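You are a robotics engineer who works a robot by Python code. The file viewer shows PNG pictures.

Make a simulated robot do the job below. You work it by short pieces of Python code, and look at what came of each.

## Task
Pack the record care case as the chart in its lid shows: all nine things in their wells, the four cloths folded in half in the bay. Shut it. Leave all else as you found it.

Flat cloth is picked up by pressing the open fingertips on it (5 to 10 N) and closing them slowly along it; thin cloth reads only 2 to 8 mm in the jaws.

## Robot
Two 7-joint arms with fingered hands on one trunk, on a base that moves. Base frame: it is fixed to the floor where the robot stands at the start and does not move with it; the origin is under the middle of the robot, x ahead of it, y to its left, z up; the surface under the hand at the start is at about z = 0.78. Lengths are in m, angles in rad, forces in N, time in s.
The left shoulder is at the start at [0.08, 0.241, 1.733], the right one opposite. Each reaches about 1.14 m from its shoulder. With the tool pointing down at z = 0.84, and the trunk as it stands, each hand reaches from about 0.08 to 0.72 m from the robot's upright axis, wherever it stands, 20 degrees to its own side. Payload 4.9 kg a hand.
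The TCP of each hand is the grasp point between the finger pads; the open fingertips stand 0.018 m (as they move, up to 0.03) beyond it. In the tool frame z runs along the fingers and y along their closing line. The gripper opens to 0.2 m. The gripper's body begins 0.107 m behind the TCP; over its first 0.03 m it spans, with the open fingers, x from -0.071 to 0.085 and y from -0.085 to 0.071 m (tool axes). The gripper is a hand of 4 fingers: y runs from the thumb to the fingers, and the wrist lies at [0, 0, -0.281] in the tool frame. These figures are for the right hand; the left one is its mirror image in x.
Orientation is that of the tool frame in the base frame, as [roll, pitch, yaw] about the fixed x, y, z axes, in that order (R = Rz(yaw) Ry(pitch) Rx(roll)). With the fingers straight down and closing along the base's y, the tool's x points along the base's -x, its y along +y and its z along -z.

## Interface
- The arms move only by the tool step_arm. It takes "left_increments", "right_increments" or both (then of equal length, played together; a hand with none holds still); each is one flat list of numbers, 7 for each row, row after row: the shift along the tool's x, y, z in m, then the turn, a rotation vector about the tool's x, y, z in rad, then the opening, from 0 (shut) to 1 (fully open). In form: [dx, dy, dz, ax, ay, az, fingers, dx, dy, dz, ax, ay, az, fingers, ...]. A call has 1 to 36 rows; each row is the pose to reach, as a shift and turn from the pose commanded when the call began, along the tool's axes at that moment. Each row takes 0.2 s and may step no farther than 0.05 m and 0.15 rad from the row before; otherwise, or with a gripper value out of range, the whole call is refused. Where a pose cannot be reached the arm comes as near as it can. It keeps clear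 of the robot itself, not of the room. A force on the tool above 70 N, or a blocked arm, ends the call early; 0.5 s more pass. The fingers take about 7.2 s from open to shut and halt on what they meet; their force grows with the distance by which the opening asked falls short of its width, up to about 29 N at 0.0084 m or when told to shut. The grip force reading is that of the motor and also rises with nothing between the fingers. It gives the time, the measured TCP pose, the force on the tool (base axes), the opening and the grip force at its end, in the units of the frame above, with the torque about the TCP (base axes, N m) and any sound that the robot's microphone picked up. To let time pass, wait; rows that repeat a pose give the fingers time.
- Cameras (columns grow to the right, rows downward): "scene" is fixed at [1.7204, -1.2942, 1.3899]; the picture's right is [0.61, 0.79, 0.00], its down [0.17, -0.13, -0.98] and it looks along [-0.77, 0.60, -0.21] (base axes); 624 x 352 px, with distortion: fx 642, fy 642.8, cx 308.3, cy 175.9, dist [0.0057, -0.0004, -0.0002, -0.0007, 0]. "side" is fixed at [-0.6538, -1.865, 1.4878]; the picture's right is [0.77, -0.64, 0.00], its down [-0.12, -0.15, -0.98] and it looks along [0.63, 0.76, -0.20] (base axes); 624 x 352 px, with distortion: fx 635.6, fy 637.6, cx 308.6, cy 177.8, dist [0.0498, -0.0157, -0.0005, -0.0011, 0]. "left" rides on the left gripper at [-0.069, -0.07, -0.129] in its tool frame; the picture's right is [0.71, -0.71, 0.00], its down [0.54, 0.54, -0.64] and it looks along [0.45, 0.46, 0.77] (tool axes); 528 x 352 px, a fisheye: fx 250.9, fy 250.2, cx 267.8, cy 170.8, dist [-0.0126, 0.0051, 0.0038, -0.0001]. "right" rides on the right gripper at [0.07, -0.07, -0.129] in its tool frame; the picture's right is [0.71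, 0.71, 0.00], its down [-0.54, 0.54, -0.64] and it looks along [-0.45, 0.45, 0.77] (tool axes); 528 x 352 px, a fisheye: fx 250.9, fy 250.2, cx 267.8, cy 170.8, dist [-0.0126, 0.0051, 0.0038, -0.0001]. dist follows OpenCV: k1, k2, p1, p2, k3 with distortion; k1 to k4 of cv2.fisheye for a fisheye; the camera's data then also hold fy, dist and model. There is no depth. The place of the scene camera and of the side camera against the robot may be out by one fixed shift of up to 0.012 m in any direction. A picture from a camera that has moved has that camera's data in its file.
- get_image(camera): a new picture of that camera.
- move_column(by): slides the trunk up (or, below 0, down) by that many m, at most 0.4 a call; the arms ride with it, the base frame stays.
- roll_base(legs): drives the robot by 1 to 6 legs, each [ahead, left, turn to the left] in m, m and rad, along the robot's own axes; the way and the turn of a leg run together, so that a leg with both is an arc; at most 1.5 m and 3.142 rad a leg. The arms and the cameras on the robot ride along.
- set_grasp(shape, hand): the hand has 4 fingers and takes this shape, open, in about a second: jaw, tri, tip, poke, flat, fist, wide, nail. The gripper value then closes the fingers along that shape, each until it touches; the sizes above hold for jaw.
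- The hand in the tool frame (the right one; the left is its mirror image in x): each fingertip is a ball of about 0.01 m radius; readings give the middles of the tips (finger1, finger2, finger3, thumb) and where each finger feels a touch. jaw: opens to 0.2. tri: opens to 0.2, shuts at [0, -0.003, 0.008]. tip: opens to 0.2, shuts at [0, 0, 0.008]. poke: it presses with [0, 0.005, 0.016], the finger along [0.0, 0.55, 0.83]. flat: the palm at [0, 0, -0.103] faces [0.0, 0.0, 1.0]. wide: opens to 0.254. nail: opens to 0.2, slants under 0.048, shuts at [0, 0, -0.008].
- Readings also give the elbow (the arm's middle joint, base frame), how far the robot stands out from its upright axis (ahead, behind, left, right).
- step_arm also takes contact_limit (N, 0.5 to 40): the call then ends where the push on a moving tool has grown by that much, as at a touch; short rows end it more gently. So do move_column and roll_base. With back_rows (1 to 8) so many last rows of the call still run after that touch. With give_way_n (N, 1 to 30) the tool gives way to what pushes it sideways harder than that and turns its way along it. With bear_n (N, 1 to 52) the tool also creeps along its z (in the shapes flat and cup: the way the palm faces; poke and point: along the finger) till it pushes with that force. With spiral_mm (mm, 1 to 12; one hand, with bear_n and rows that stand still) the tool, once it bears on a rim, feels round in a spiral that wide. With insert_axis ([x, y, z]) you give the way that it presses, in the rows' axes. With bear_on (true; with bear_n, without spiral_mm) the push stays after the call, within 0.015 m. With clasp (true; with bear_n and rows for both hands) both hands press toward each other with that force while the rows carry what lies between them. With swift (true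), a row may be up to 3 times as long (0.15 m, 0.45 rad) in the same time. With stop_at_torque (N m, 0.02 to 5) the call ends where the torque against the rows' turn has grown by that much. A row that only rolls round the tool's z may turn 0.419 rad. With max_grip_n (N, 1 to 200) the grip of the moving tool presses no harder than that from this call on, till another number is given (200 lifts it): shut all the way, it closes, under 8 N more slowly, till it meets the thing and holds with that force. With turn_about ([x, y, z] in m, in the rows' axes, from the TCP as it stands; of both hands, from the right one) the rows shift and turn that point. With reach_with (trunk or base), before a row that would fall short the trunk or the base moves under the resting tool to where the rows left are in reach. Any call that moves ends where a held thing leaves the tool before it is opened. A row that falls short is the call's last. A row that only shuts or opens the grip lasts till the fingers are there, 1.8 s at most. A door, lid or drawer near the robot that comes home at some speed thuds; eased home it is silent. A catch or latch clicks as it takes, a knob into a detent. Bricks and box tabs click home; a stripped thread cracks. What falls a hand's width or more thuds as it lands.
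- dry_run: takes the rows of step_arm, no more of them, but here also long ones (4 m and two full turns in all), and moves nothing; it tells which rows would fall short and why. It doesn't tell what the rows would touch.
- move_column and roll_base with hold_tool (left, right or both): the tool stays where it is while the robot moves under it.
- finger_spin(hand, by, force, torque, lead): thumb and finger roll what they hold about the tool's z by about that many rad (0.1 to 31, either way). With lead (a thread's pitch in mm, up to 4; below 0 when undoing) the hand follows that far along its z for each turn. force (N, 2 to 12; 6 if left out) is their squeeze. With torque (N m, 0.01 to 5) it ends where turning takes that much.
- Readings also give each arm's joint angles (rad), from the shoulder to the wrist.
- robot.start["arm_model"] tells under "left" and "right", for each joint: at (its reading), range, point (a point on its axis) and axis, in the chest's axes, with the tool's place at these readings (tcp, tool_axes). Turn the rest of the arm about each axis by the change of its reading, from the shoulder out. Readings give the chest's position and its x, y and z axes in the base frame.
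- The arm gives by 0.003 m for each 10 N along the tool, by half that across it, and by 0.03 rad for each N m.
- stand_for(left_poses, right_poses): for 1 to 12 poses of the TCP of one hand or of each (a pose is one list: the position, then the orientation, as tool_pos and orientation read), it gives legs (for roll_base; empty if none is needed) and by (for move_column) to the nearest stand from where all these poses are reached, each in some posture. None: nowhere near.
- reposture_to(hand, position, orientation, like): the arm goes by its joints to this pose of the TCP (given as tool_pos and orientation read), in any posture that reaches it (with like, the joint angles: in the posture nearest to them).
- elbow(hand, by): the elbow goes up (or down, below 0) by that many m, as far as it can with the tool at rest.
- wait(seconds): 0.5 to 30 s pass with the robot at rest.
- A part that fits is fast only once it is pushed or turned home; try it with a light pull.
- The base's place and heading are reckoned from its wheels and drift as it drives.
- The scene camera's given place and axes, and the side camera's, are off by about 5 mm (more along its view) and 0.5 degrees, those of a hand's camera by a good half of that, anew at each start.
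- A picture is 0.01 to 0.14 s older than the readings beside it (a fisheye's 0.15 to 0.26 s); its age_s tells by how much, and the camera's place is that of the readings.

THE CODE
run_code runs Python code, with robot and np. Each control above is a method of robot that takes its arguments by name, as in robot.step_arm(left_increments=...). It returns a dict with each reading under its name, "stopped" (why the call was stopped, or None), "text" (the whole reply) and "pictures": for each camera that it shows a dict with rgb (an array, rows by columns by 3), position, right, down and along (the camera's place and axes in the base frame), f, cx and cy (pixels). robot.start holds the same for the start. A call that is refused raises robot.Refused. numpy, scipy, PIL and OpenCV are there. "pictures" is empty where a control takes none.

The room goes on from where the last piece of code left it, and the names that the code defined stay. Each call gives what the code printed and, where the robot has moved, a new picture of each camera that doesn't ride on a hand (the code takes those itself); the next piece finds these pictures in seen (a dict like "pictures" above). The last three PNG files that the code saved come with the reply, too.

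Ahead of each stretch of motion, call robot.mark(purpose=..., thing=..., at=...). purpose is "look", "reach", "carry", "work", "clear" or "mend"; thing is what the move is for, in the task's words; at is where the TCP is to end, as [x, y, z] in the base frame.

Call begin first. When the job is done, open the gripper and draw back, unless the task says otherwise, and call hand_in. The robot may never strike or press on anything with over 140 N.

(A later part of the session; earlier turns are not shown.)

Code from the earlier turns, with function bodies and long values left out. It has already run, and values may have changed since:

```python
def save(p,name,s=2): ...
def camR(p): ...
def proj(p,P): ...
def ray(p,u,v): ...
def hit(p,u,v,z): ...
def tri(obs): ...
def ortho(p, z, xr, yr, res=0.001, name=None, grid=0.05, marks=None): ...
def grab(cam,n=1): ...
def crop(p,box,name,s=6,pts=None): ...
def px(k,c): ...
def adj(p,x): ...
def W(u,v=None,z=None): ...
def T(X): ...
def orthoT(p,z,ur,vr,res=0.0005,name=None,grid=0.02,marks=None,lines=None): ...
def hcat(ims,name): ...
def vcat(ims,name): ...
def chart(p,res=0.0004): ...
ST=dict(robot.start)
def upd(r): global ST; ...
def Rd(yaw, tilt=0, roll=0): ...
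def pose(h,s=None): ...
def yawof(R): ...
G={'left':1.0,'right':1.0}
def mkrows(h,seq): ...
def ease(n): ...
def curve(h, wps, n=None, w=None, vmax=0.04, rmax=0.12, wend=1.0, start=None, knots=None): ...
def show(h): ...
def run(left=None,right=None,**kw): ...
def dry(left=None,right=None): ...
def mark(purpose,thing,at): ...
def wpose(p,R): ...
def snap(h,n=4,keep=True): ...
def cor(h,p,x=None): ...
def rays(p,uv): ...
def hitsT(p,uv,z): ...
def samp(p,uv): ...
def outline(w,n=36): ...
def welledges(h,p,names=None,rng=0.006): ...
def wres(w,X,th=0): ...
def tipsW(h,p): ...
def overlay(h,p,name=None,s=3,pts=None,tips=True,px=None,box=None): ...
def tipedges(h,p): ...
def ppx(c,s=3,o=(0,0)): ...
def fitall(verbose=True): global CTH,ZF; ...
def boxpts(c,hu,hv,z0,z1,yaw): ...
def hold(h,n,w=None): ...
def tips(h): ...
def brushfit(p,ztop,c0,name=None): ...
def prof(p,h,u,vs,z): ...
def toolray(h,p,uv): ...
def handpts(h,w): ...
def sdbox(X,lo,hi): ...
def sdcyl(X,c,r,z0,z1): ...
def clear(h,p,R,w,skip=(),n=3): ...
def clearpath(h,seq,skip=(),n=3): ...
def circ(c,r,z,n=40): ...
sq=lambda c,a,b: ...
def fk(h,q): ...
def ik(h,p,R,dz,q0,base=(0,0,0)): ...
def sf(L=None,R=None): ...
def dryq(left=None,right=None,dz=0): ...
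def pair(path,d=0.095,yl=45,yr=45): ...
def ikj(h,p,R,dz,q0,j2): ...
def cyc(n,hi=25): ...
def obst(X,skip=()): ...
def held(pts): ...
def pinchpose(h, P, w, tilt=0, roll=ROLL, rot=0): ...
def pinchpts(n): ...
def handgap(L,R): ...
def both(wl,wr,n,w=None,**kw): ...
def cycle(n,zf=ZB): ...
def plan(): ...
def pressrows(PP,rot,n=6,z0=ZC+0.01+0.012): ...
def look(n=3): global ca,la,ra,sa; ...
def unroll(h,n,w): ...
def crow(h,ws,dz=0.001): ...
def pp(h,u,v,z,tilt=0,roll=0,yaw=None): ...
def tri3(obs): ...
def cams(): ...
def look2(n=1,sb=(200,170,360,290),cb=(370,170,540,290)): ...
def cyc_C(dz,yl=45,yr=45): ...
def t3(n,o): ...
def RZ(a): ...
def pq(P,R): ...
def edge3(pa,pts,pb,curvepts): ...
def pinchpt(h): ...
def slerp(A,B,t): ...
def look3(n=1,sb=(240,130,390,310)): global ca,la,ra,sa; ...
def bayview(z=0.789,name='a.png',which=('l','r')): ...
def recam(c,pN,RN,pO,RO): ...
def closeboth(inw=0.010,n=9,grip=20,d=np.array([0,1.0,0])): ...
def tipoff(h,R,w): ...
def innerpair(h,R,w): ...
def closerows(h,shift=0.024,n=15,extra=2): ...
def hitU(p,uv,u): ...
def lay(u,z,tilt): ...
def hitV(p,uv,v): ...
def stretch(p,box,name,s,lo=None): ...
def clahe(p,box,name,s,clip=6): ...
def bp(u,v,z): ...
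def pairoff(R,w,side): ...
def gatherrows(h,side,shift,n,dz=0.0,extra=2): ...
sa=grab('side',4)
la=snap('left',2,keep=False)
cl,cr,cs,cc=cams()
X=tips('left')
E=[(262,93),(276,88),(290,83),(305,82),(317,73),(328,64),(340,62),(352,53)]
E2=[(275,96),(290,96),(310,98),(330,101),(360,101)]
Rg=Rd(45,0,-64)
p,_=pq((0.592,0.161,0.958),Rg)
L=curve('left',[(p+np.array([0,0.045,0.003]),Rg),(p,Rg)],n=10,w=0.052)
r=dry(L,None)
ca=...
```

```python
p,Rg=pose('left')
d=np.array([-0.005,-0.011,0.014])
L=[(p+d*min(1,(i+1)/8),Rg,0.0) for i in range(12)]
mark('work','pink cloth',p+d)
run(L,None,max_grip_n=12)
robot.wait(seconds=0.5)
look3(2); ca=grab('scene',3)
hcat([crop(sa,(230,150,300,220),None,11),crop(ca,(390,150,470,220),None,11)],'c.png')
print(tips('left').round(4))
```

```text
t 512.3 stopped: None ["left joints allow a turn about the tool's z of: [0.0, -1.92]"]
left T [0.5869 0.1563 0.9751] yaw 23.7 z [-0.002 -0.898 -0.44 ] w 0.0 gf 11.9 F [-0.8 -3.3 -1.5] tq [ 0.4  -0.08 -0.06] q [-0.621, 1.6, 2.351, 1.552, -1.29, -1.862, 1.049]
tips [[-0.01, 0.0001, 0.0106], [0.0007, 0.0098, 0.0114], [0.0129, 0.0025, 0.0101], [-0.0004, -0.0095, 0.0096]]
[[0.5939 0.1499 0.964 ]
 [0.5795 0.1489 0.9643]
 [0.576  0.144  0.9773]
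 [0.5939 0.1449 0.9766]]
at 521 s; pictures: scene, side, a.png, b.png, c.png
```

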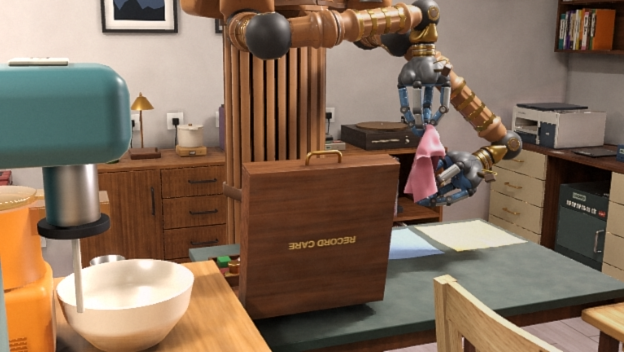

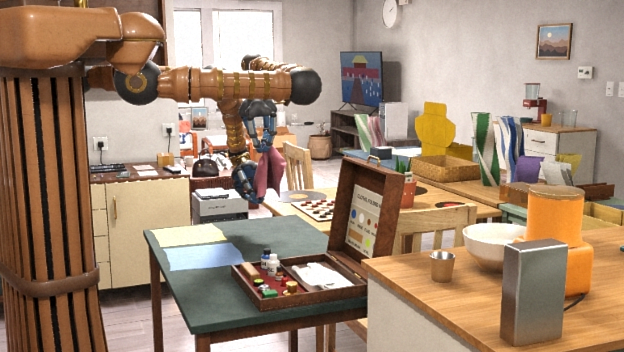

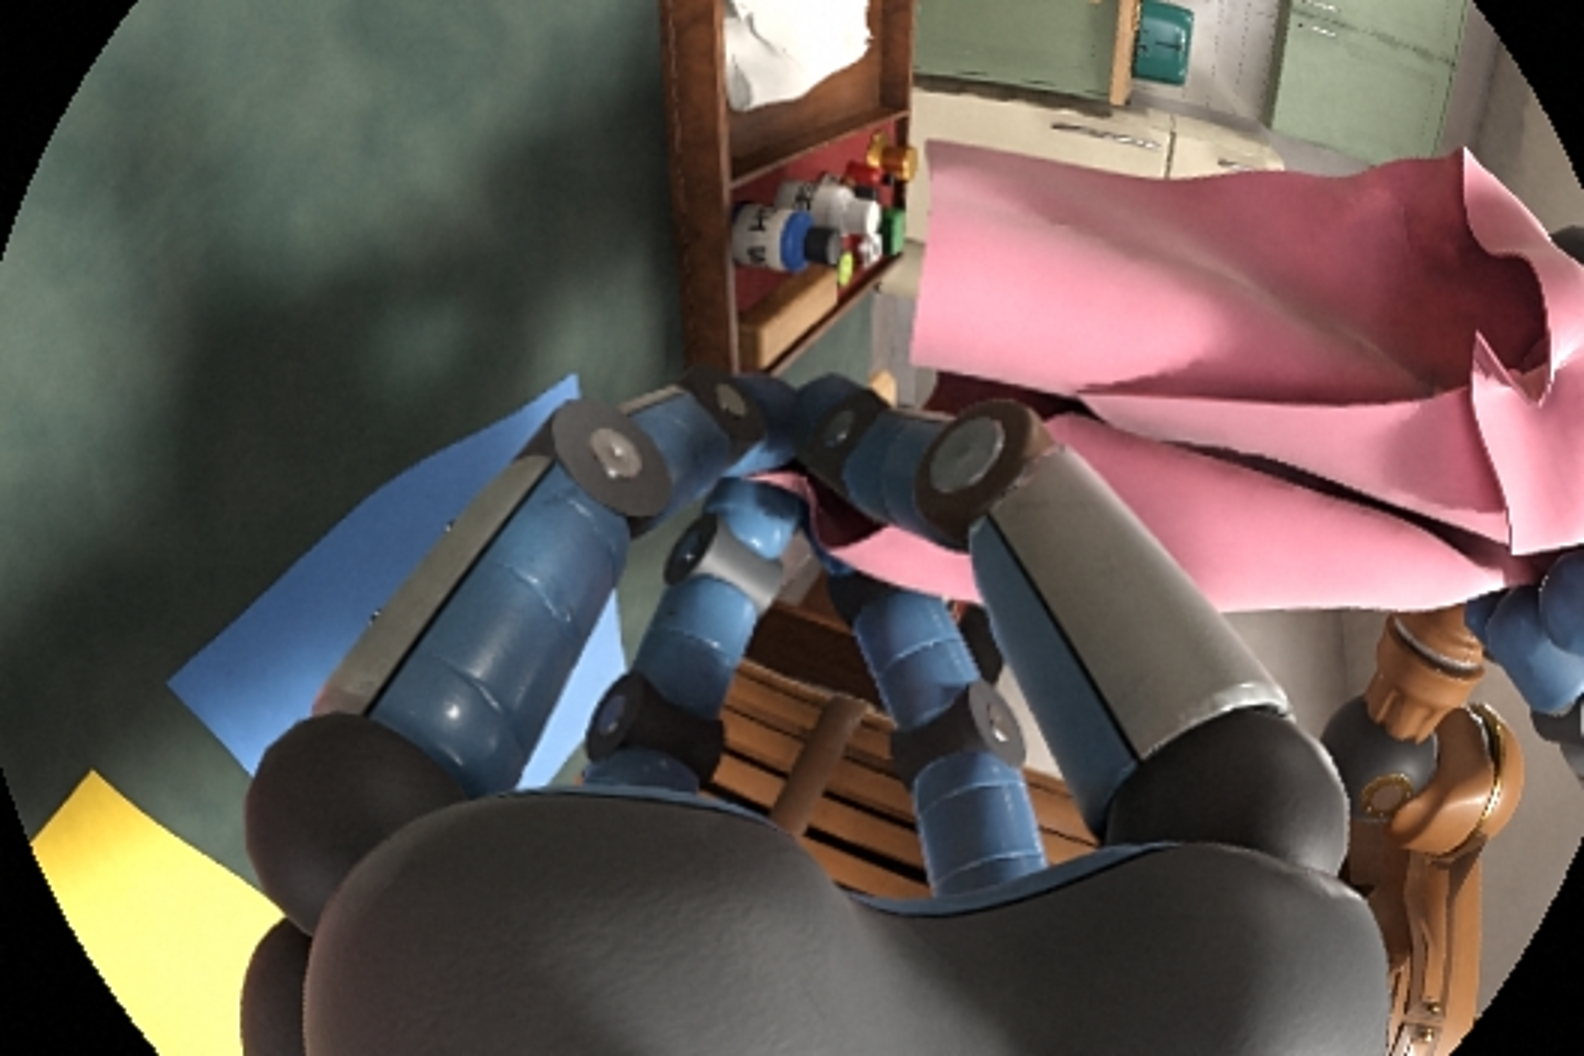

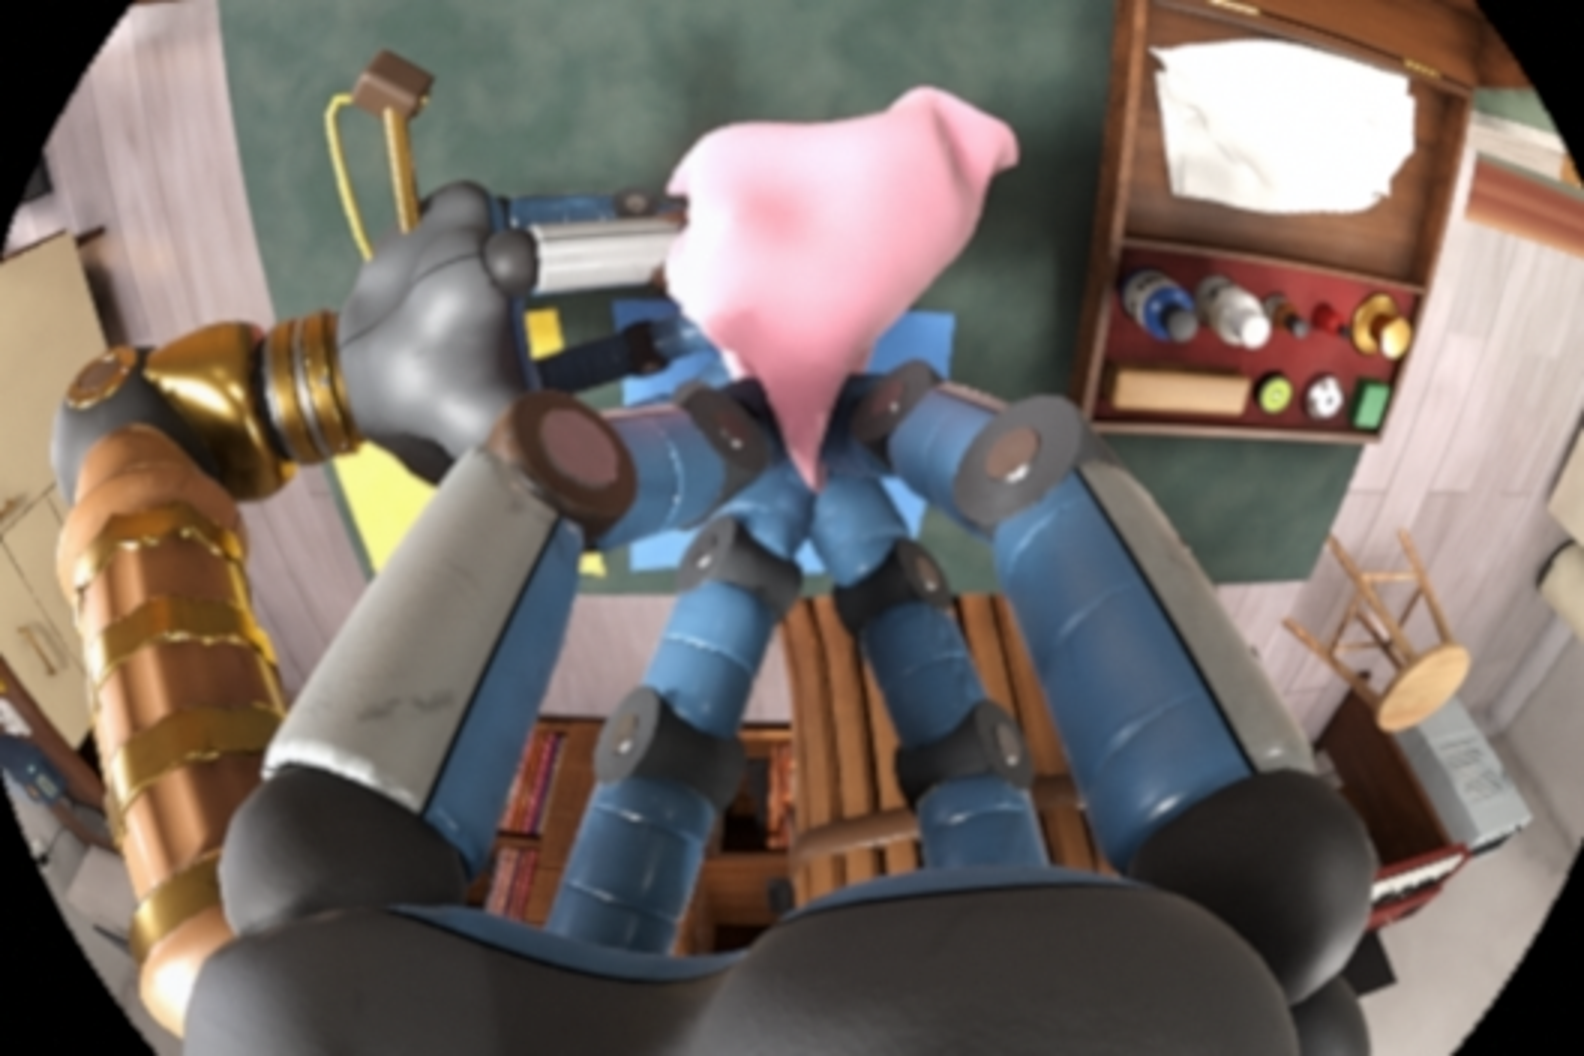

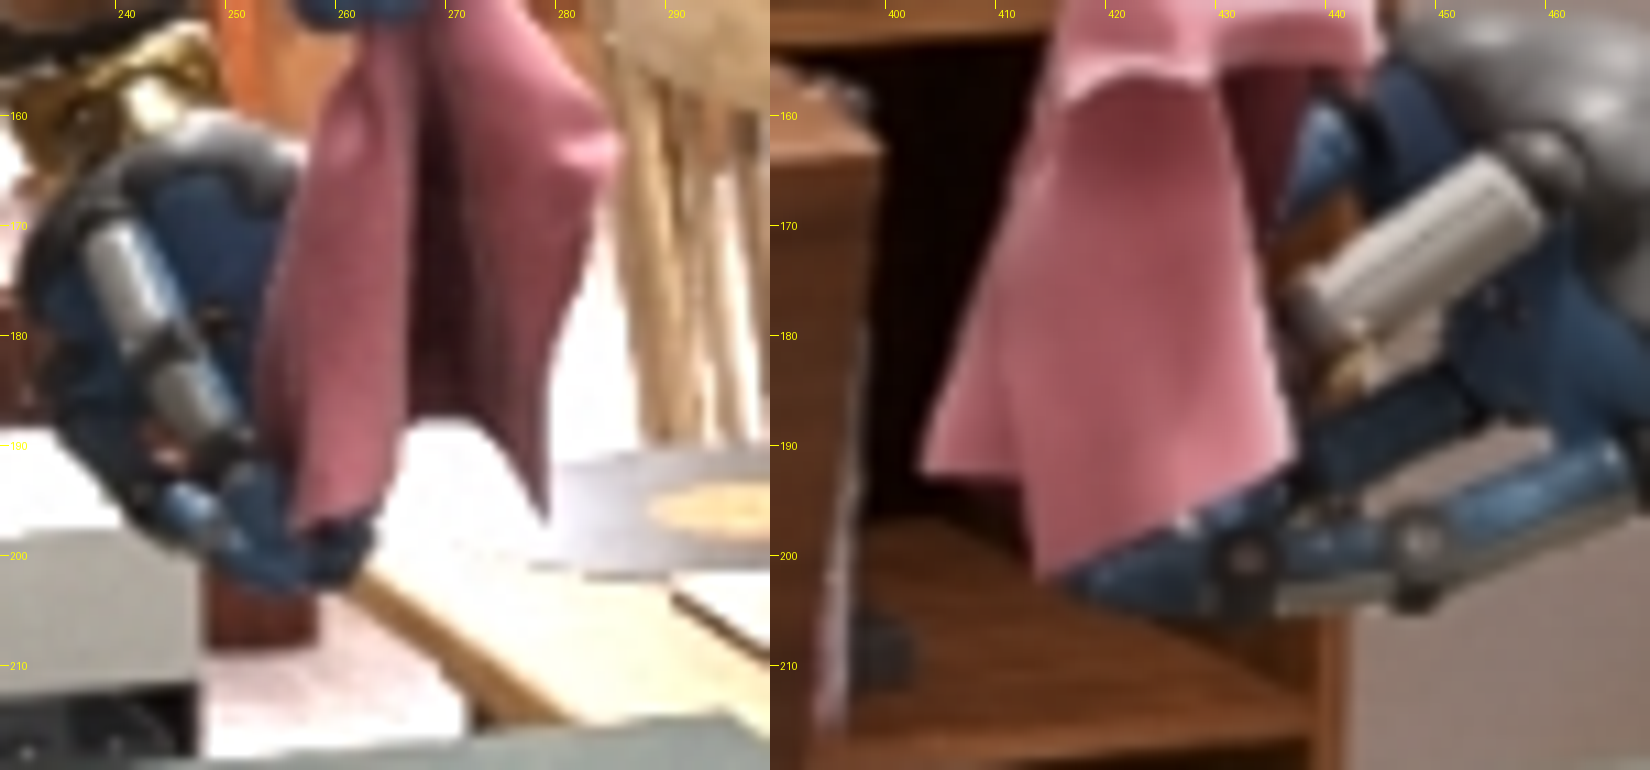

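```python
pr,Rr=pose('right')
wl=[((0.59,0.235,1.02),Rd(45,0,-58)),((0.597,0.31,1.11),Rd(45,0,-42)),((0.60,0.335,1.19),Rd(45,0,-28))]
wr=[((0.60,0.165,1.15),Rd(125,3,10))]
L,R=both(wl,wr,18,w=0.0)
print(len(L),[round(float(np.linalg.norm((a[0]+a[1][:,2]*.008)-(b[0]+b[1][:,2]*.008))),3) for a,b in zip(L,R)])
r=dry(L,R); print(handgap(L,R))
```

```text
18 [0.179, 0.175, 0.171, 0.167, 0.162, 0.158, 0.154, 0.151, 0.149, 0.149, 0.15, 0.152, 0.154, 0.157, 0.161, 0.164, 0.168, 0.17]
every row is in reach
left fingertips at the last pose, as now bent (base frame): [[0.681, 0.134, 1.177], [0.667, 0.137, 1.176], [0.66, 0.127, 1.184], [0.677, 0.122, 1.184]]
right fingertips at the last pose, as now bent (base frame): [[0.626, -0.04, 1.138], [0.61, -0.029, 1.137], [0.621, -0.022, 1.14], [0.635, -0.023, 1.143]]
(0.087, 12)
at 525 s; pictures: scene, side
```

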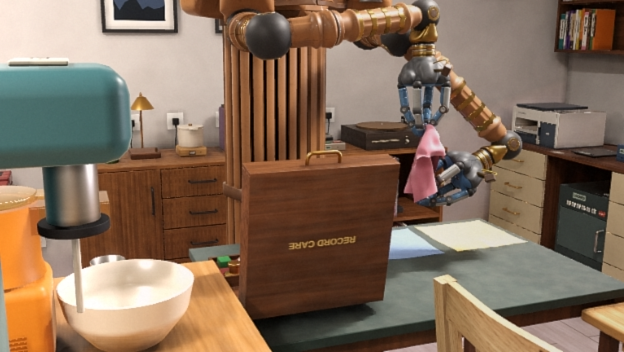

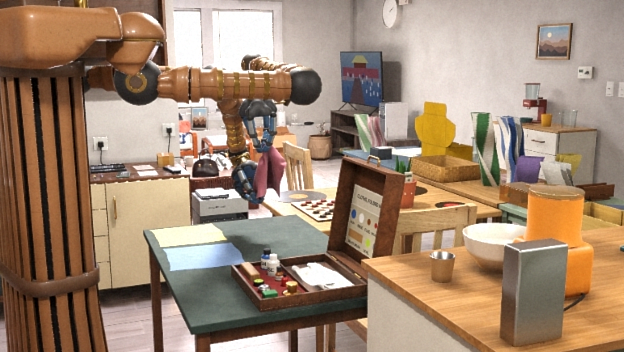

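```python
mark('carry','pink cloth',(0.60,0.335,1.19))
run(L,R)
robot.wait(seconds=0.5)
look3(1); ca=grab('scene',2)
hcat([crop(sa,(200,100,310,220),None,7),crop(ca,(380,80,510,200),None,7)],'c.png')
print(tips('left').round(4))
```

```text
t 529.8 stopped: None ["left joints allow a turn about the tool's z of: [4.189, -1.745]", "right joints allow a turn about the tool's z of: [5.061, -0.873]"]
left T [0.5998 0.3351 1.1904] yaw 41.5 z [-0.003 -0.468 -0.884] w 0.0 gf 12.3 F [-0.  -1.6 -0.9] tq [ 0.35  0.19 -0.15] q [-0.744, 1.929, 1.841, 1.702, -1.721, -1.724, 1.169]
right T [0.5999 0.165  1.1506] yaw 125.5 z [ 0.055  0.175 -0.983] w 0.0 gf 8.6 F [-0.4  0.7  3. ] tq [-0.03  0.01 -0.03] q [0.604, 1.438, -1.414, 2.004, 1.433, -1.6, -2.065]
tips [[-0.01, 0.0009, 0.0103], [0.0007, 0.0098, 0.0114], [0.0129, 0.0025, 0.0101], [-0.0004, -0.0095, 0.0096]]
[[0.6062 0.337  1.1777]
 [0.5923 0.3354 1.1773]
 [0.5889 0.3238 1.185 ]
 [0.6068 0.3249 1.1849]]
at 531 s; pictures: scene, side, a.png, b.png, c.png
```

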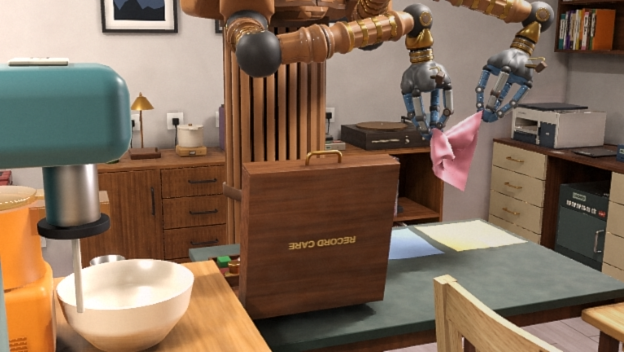

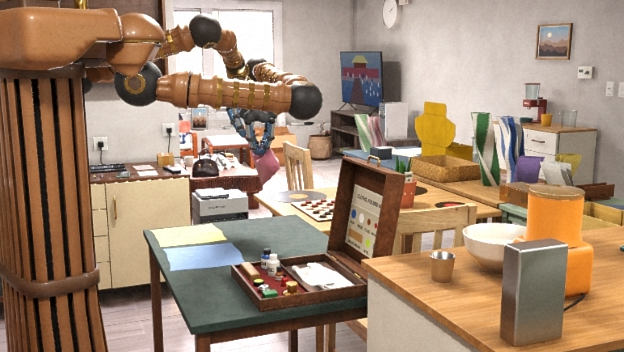

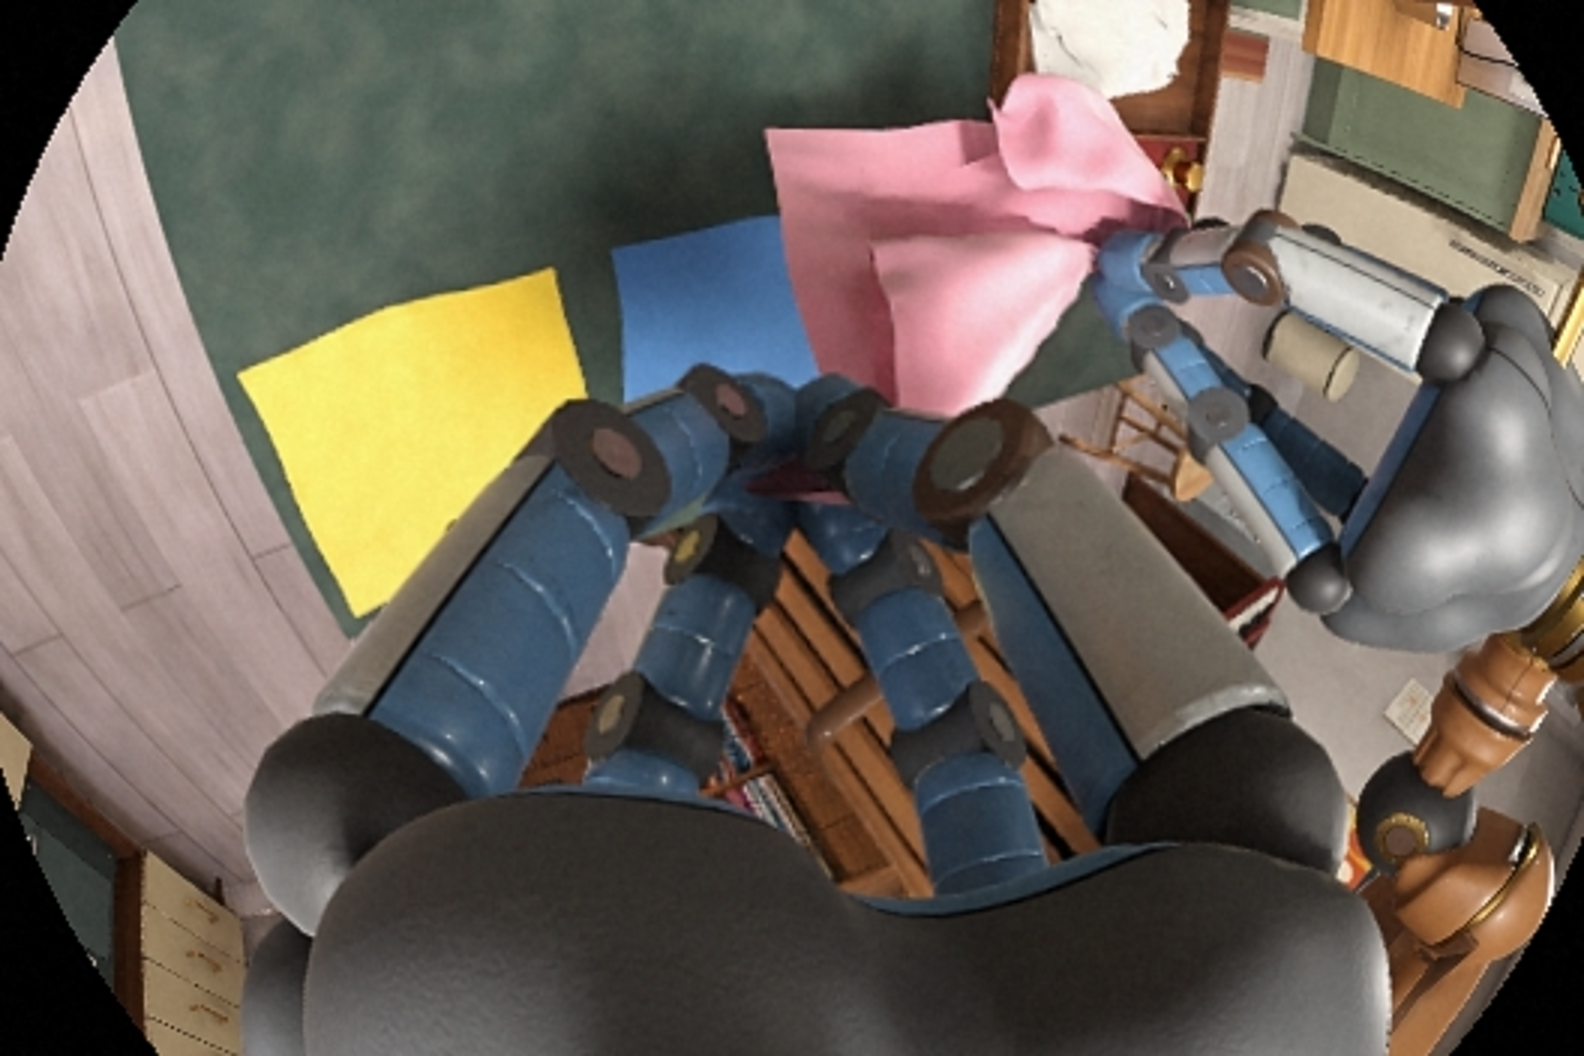

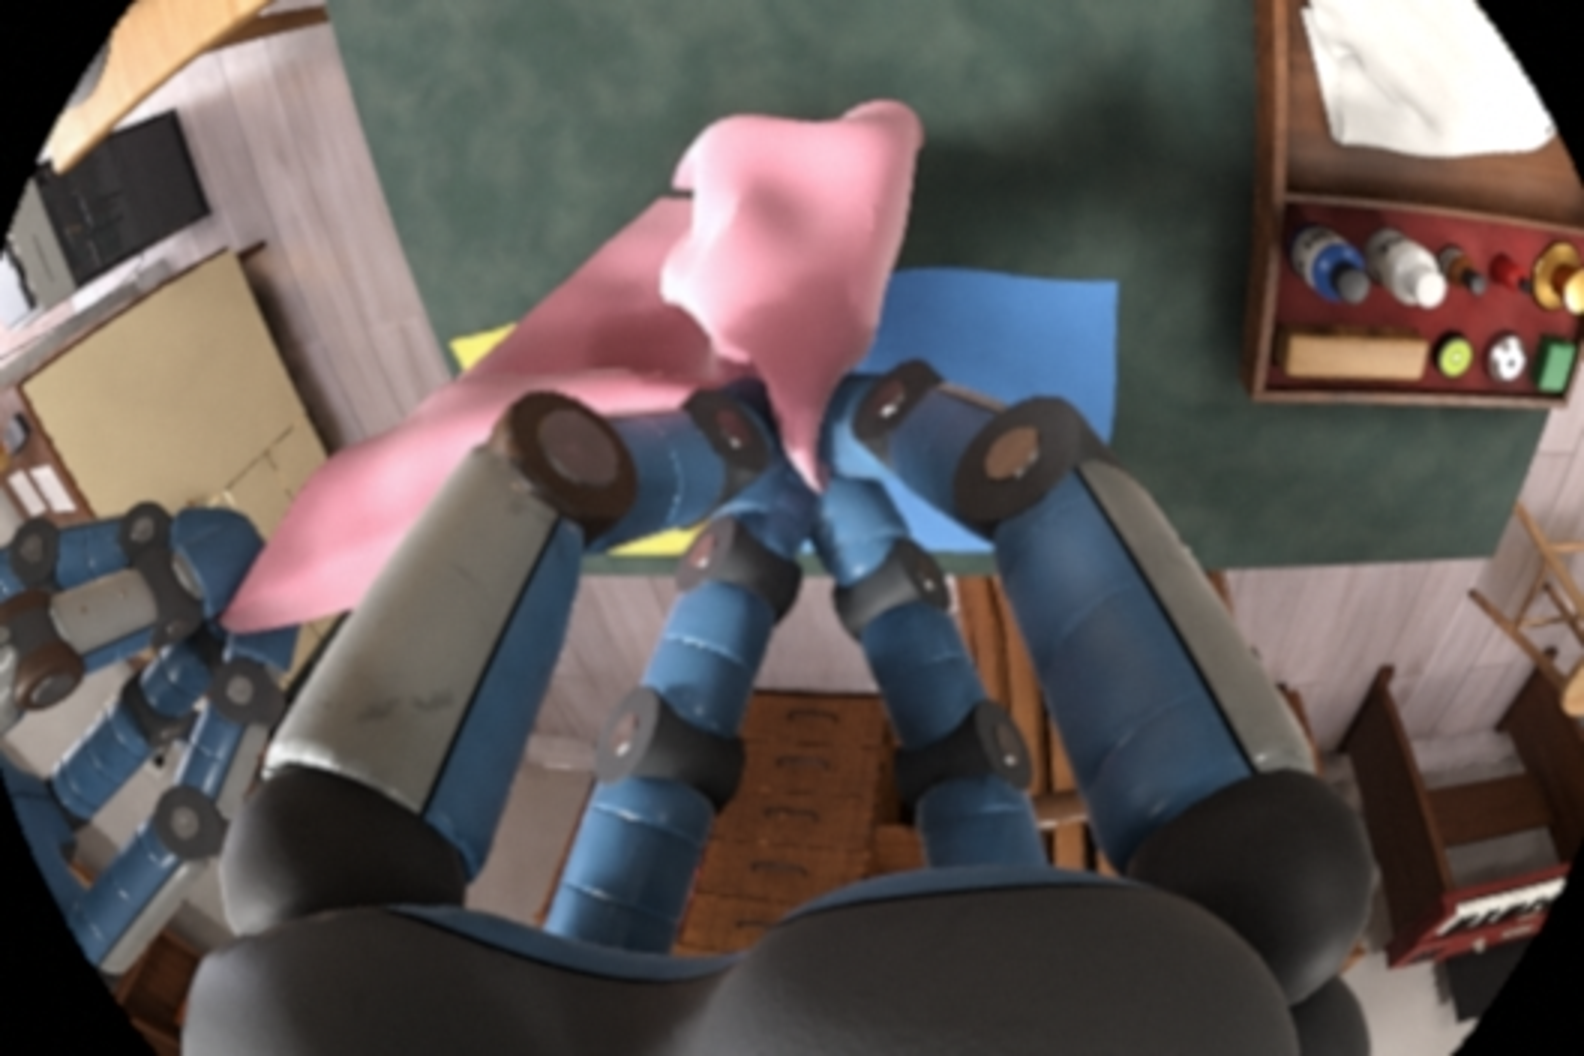

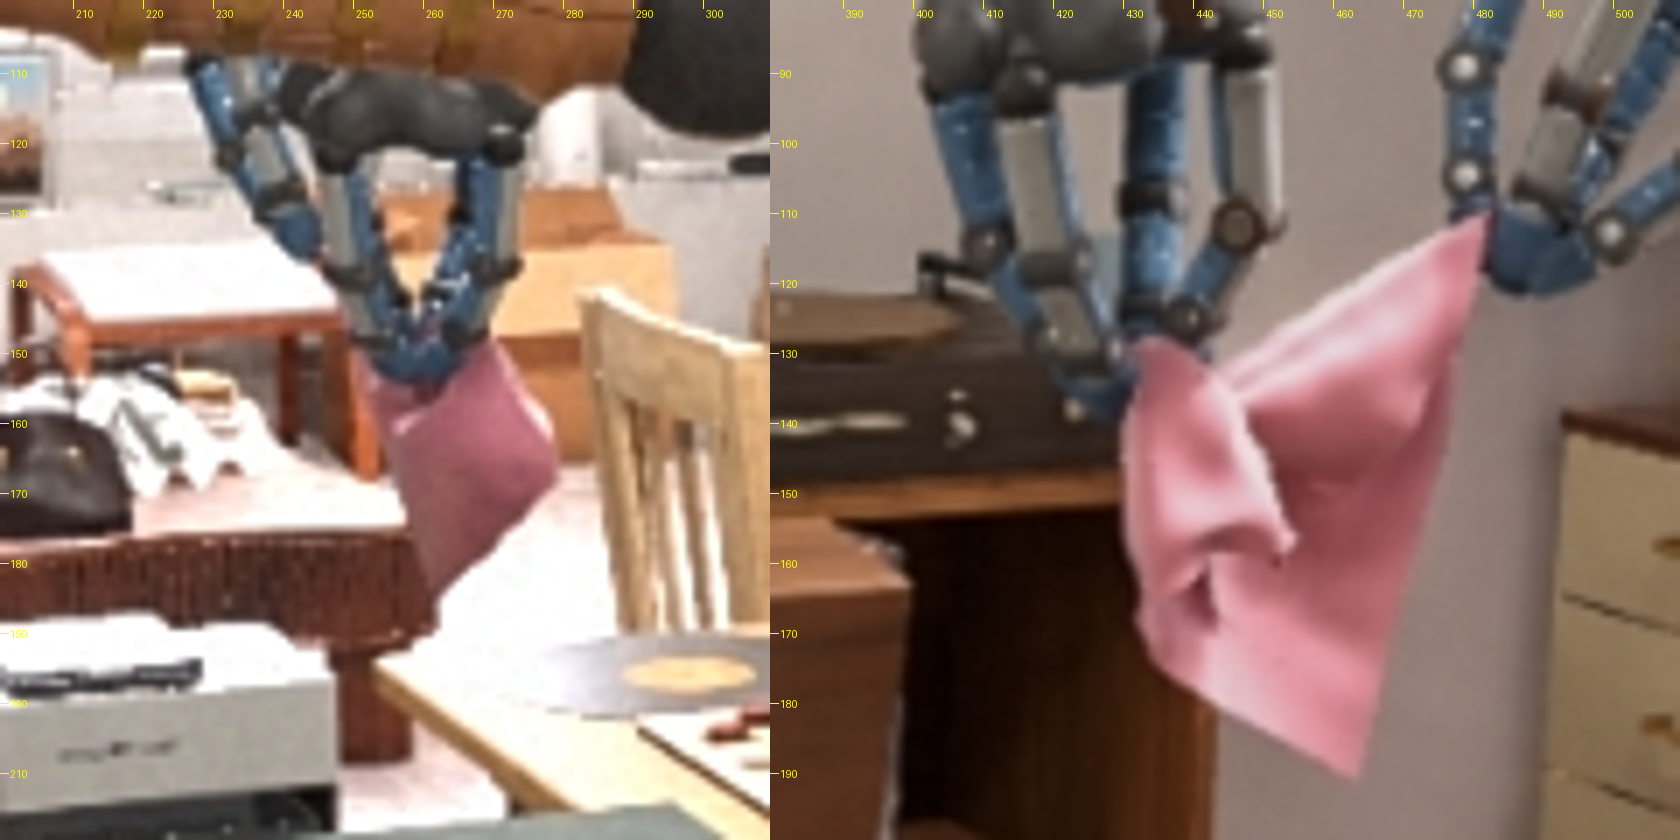

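```python
pr,Rr=pose('right')
R0=[(pr,Rr,g) for g in (0.06,0.12,0.18,0.22)]
G['right']=0.22
R1=curve('right',[((0.595,0.13,1.135),Rd(105,2,22)),((0.59,0.11,1.0),Rd(45,0,62))],n=18,w=0.05)
G['right']=0.0
R=R0+R1
r=dry(None,R); clearpath('right',R)
if 'every row is in reach' in r['text']:
    mark('reach','pink cloth',(0.59,0.11,1.0))
    run(None,R)
    robot.wait(seconds=1.0)
    look3(1); ca=grab('scene',2); sa=grab('side',2)
    hcat([crop(sa,(190,110,290,230),None,8),crop(ca,(420,95,540,235),None,7)],'c.png')
```

```text
every row is in reach
right fingertips at the last pose, as now bent (base frame): [[0.586, -0.07, 0.987], [0.591, -0.062, 1.003], [0.602, -0.068, 0.997], [0.605, -0.077, 0.987]]
clear [('wash', (0.1096, 22)), ('lwall', (0.1405, 22)), ('div', (0.1409, 22))]
t 537.5 stopped: None ["right joints allow a turn about the tool's z of: [4.712, -1.396]"]
right T [0.5901 0.1103 0.9999] yaw 25.2 z [-0.002  0.884 -0.468] w 0.05 gf 0.1 F [ 0.2 -0.5  3.3] tq [-0.56  0.02 -0.04] q [1.454, 0.583, -1.682, 2.054, 1.377, -1.115, -1.614]
at 540 s; pictures: scene, side, a.png, b.png, c.png
```

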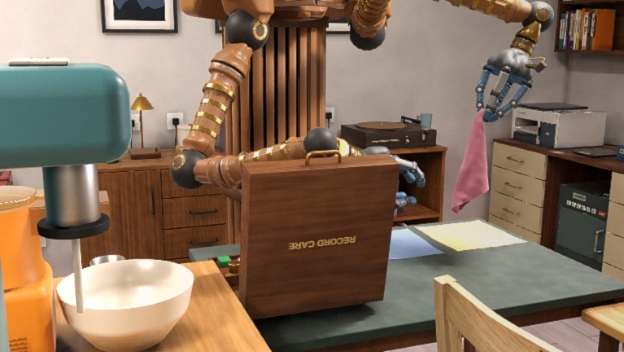

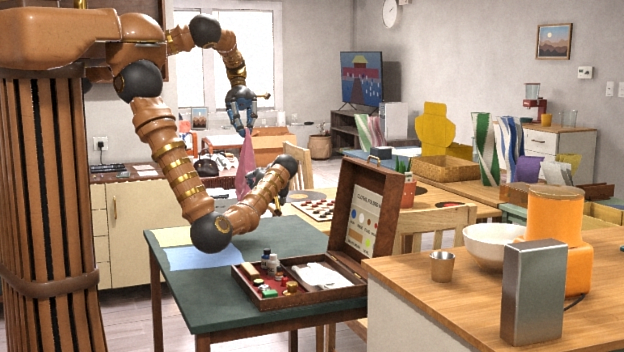

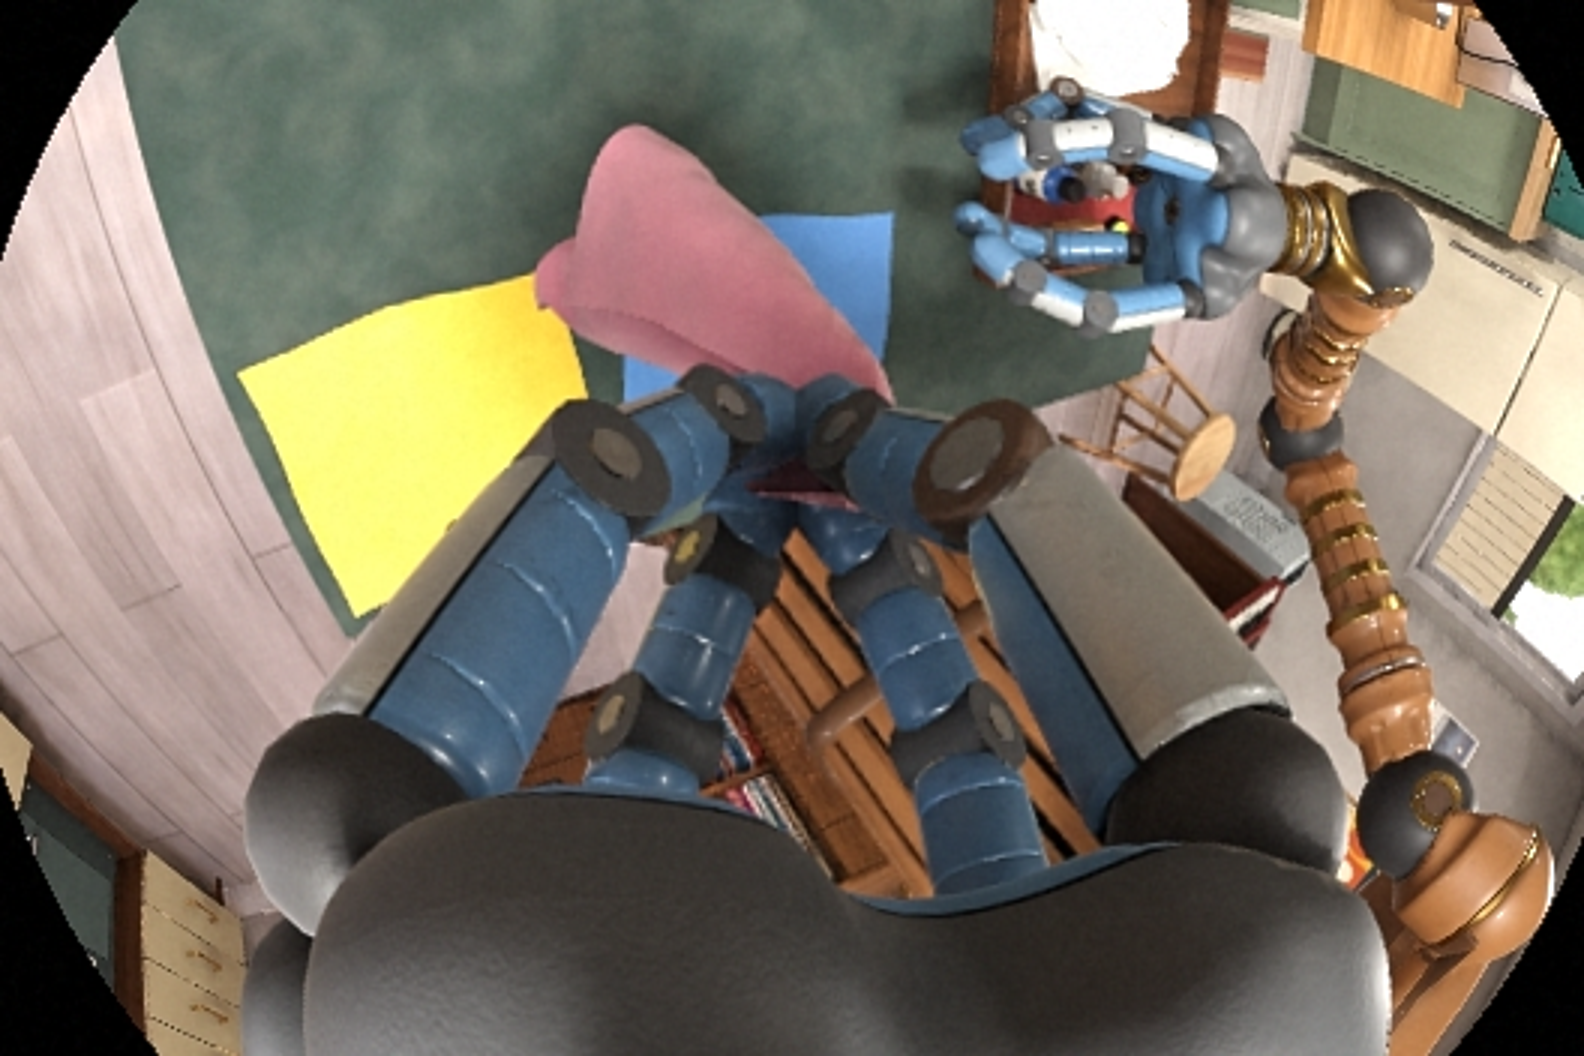

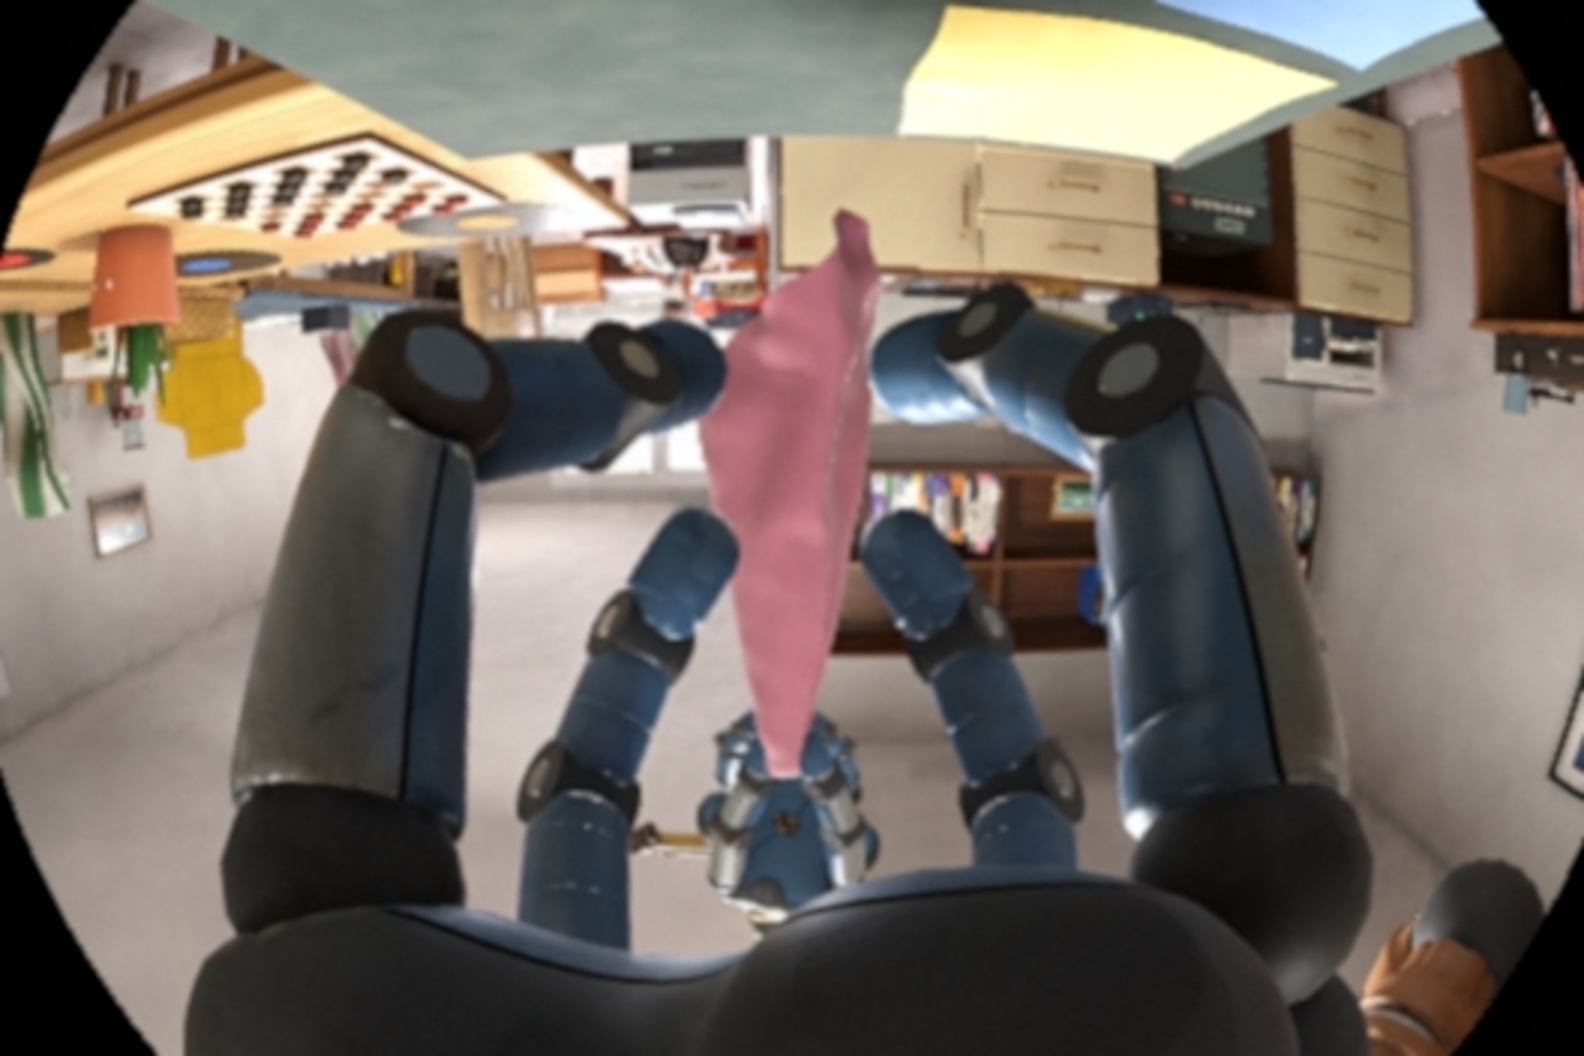

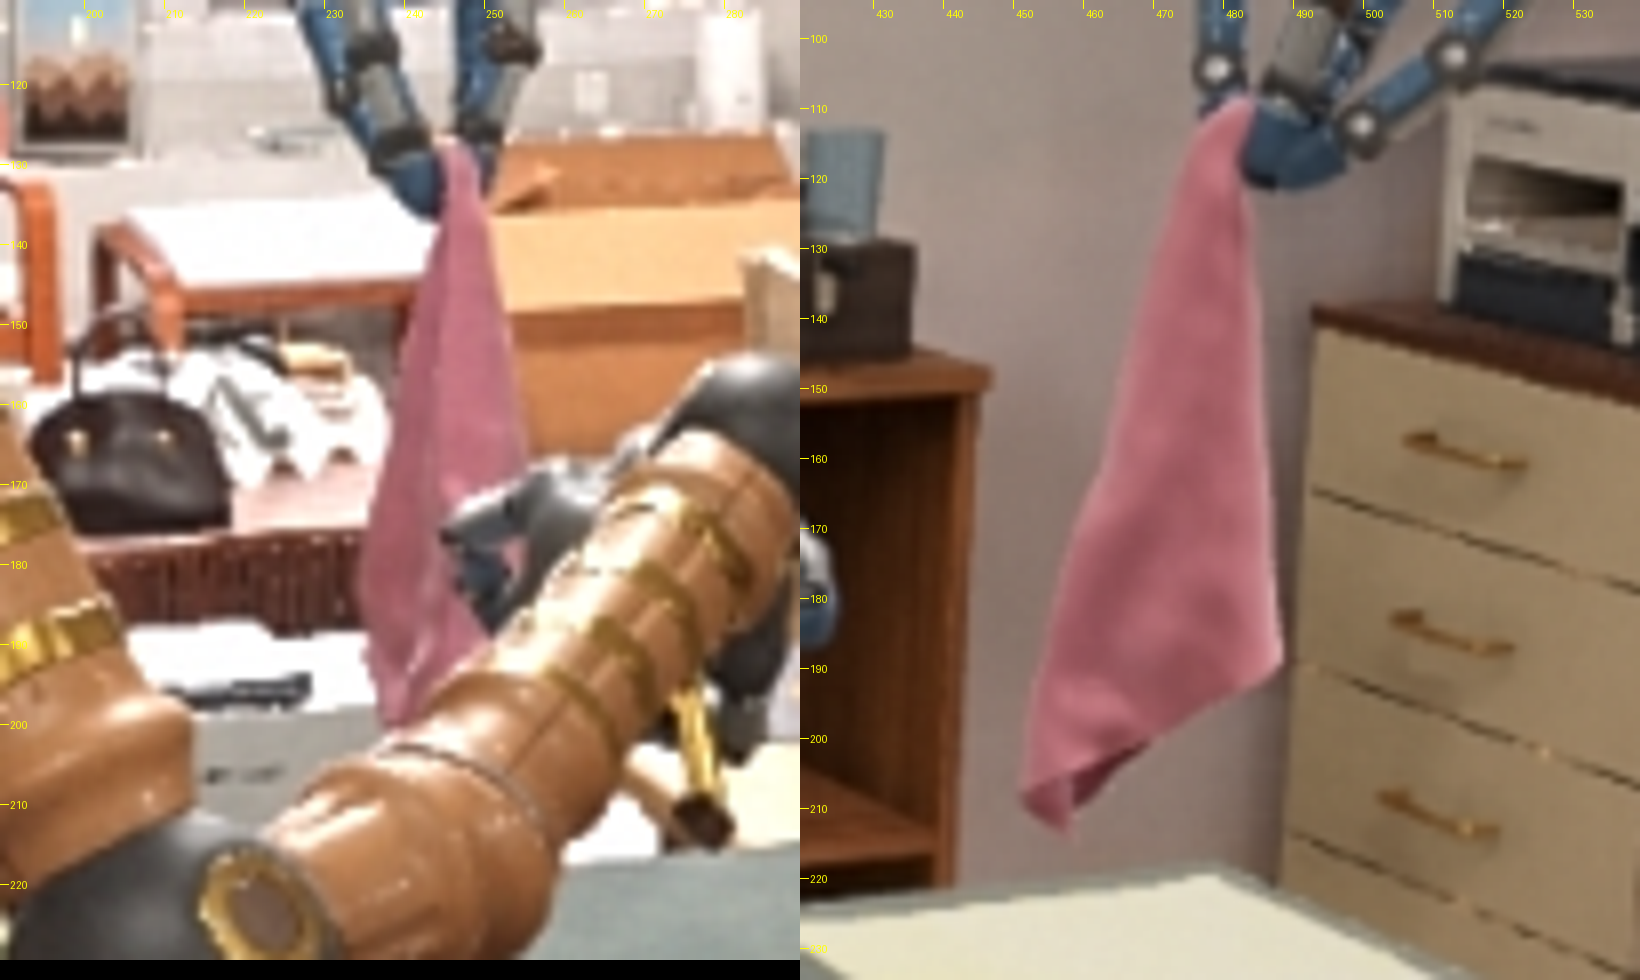

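```python
print(T(ST['right_elbow']).round(3),T(ST['left_elbow']).round(3))
P=pinchpt('left'); print(P)
L=curve('left',[pq((0.595,0.325,1.19),Rd(-105,0,-10))],n=24,w=0.0,rmax=0.145)
print(len(L)); r=dry(L,None)
if 'every row is in reach' in r['text']:
    mark('mend','pink cloth',L[-1][0])
    run(L,None)
    robot.wait(seconds=1.0)
    look3(1); ca=grab('scene',2); sa=grab('side',2)
    hcat([crop(sa,(190,110,290,230),None,8),crop(ca,(430,95,550,235),None,7)],'c.png')
```

```text
[ 0.289 -0.408  1.028] [0.404 0.116 1.549]
[0.59994909 0.33176393 1.18324007]
25
every row is in reach
left fingertips at the last pose, as now bent (base frame): [[0.661, 0.117, 1.189], [0.675, 0.12, 1.186], [0.675, 0.134, 1.186], [0.658, 0.13, 1.187]]
t 545.8 stopped: None ["left joints allow a turn about the tool's z of: [1.571, -4.363]"]
left T [0.5943 0.3267 1.1978] yaw -105.2 z [ 0.    -0.173 -0.985] w 0.0 gf 11.4 F [-0.2 -0.3  1.5] tq [0.27 0.04 0.1 ] q [-0.956, 1.908, 1.709, 1.789, -1.792, -1.524, -1.365]
at 549 s; pictures: scene, side, a.png, b.png, c.png
```

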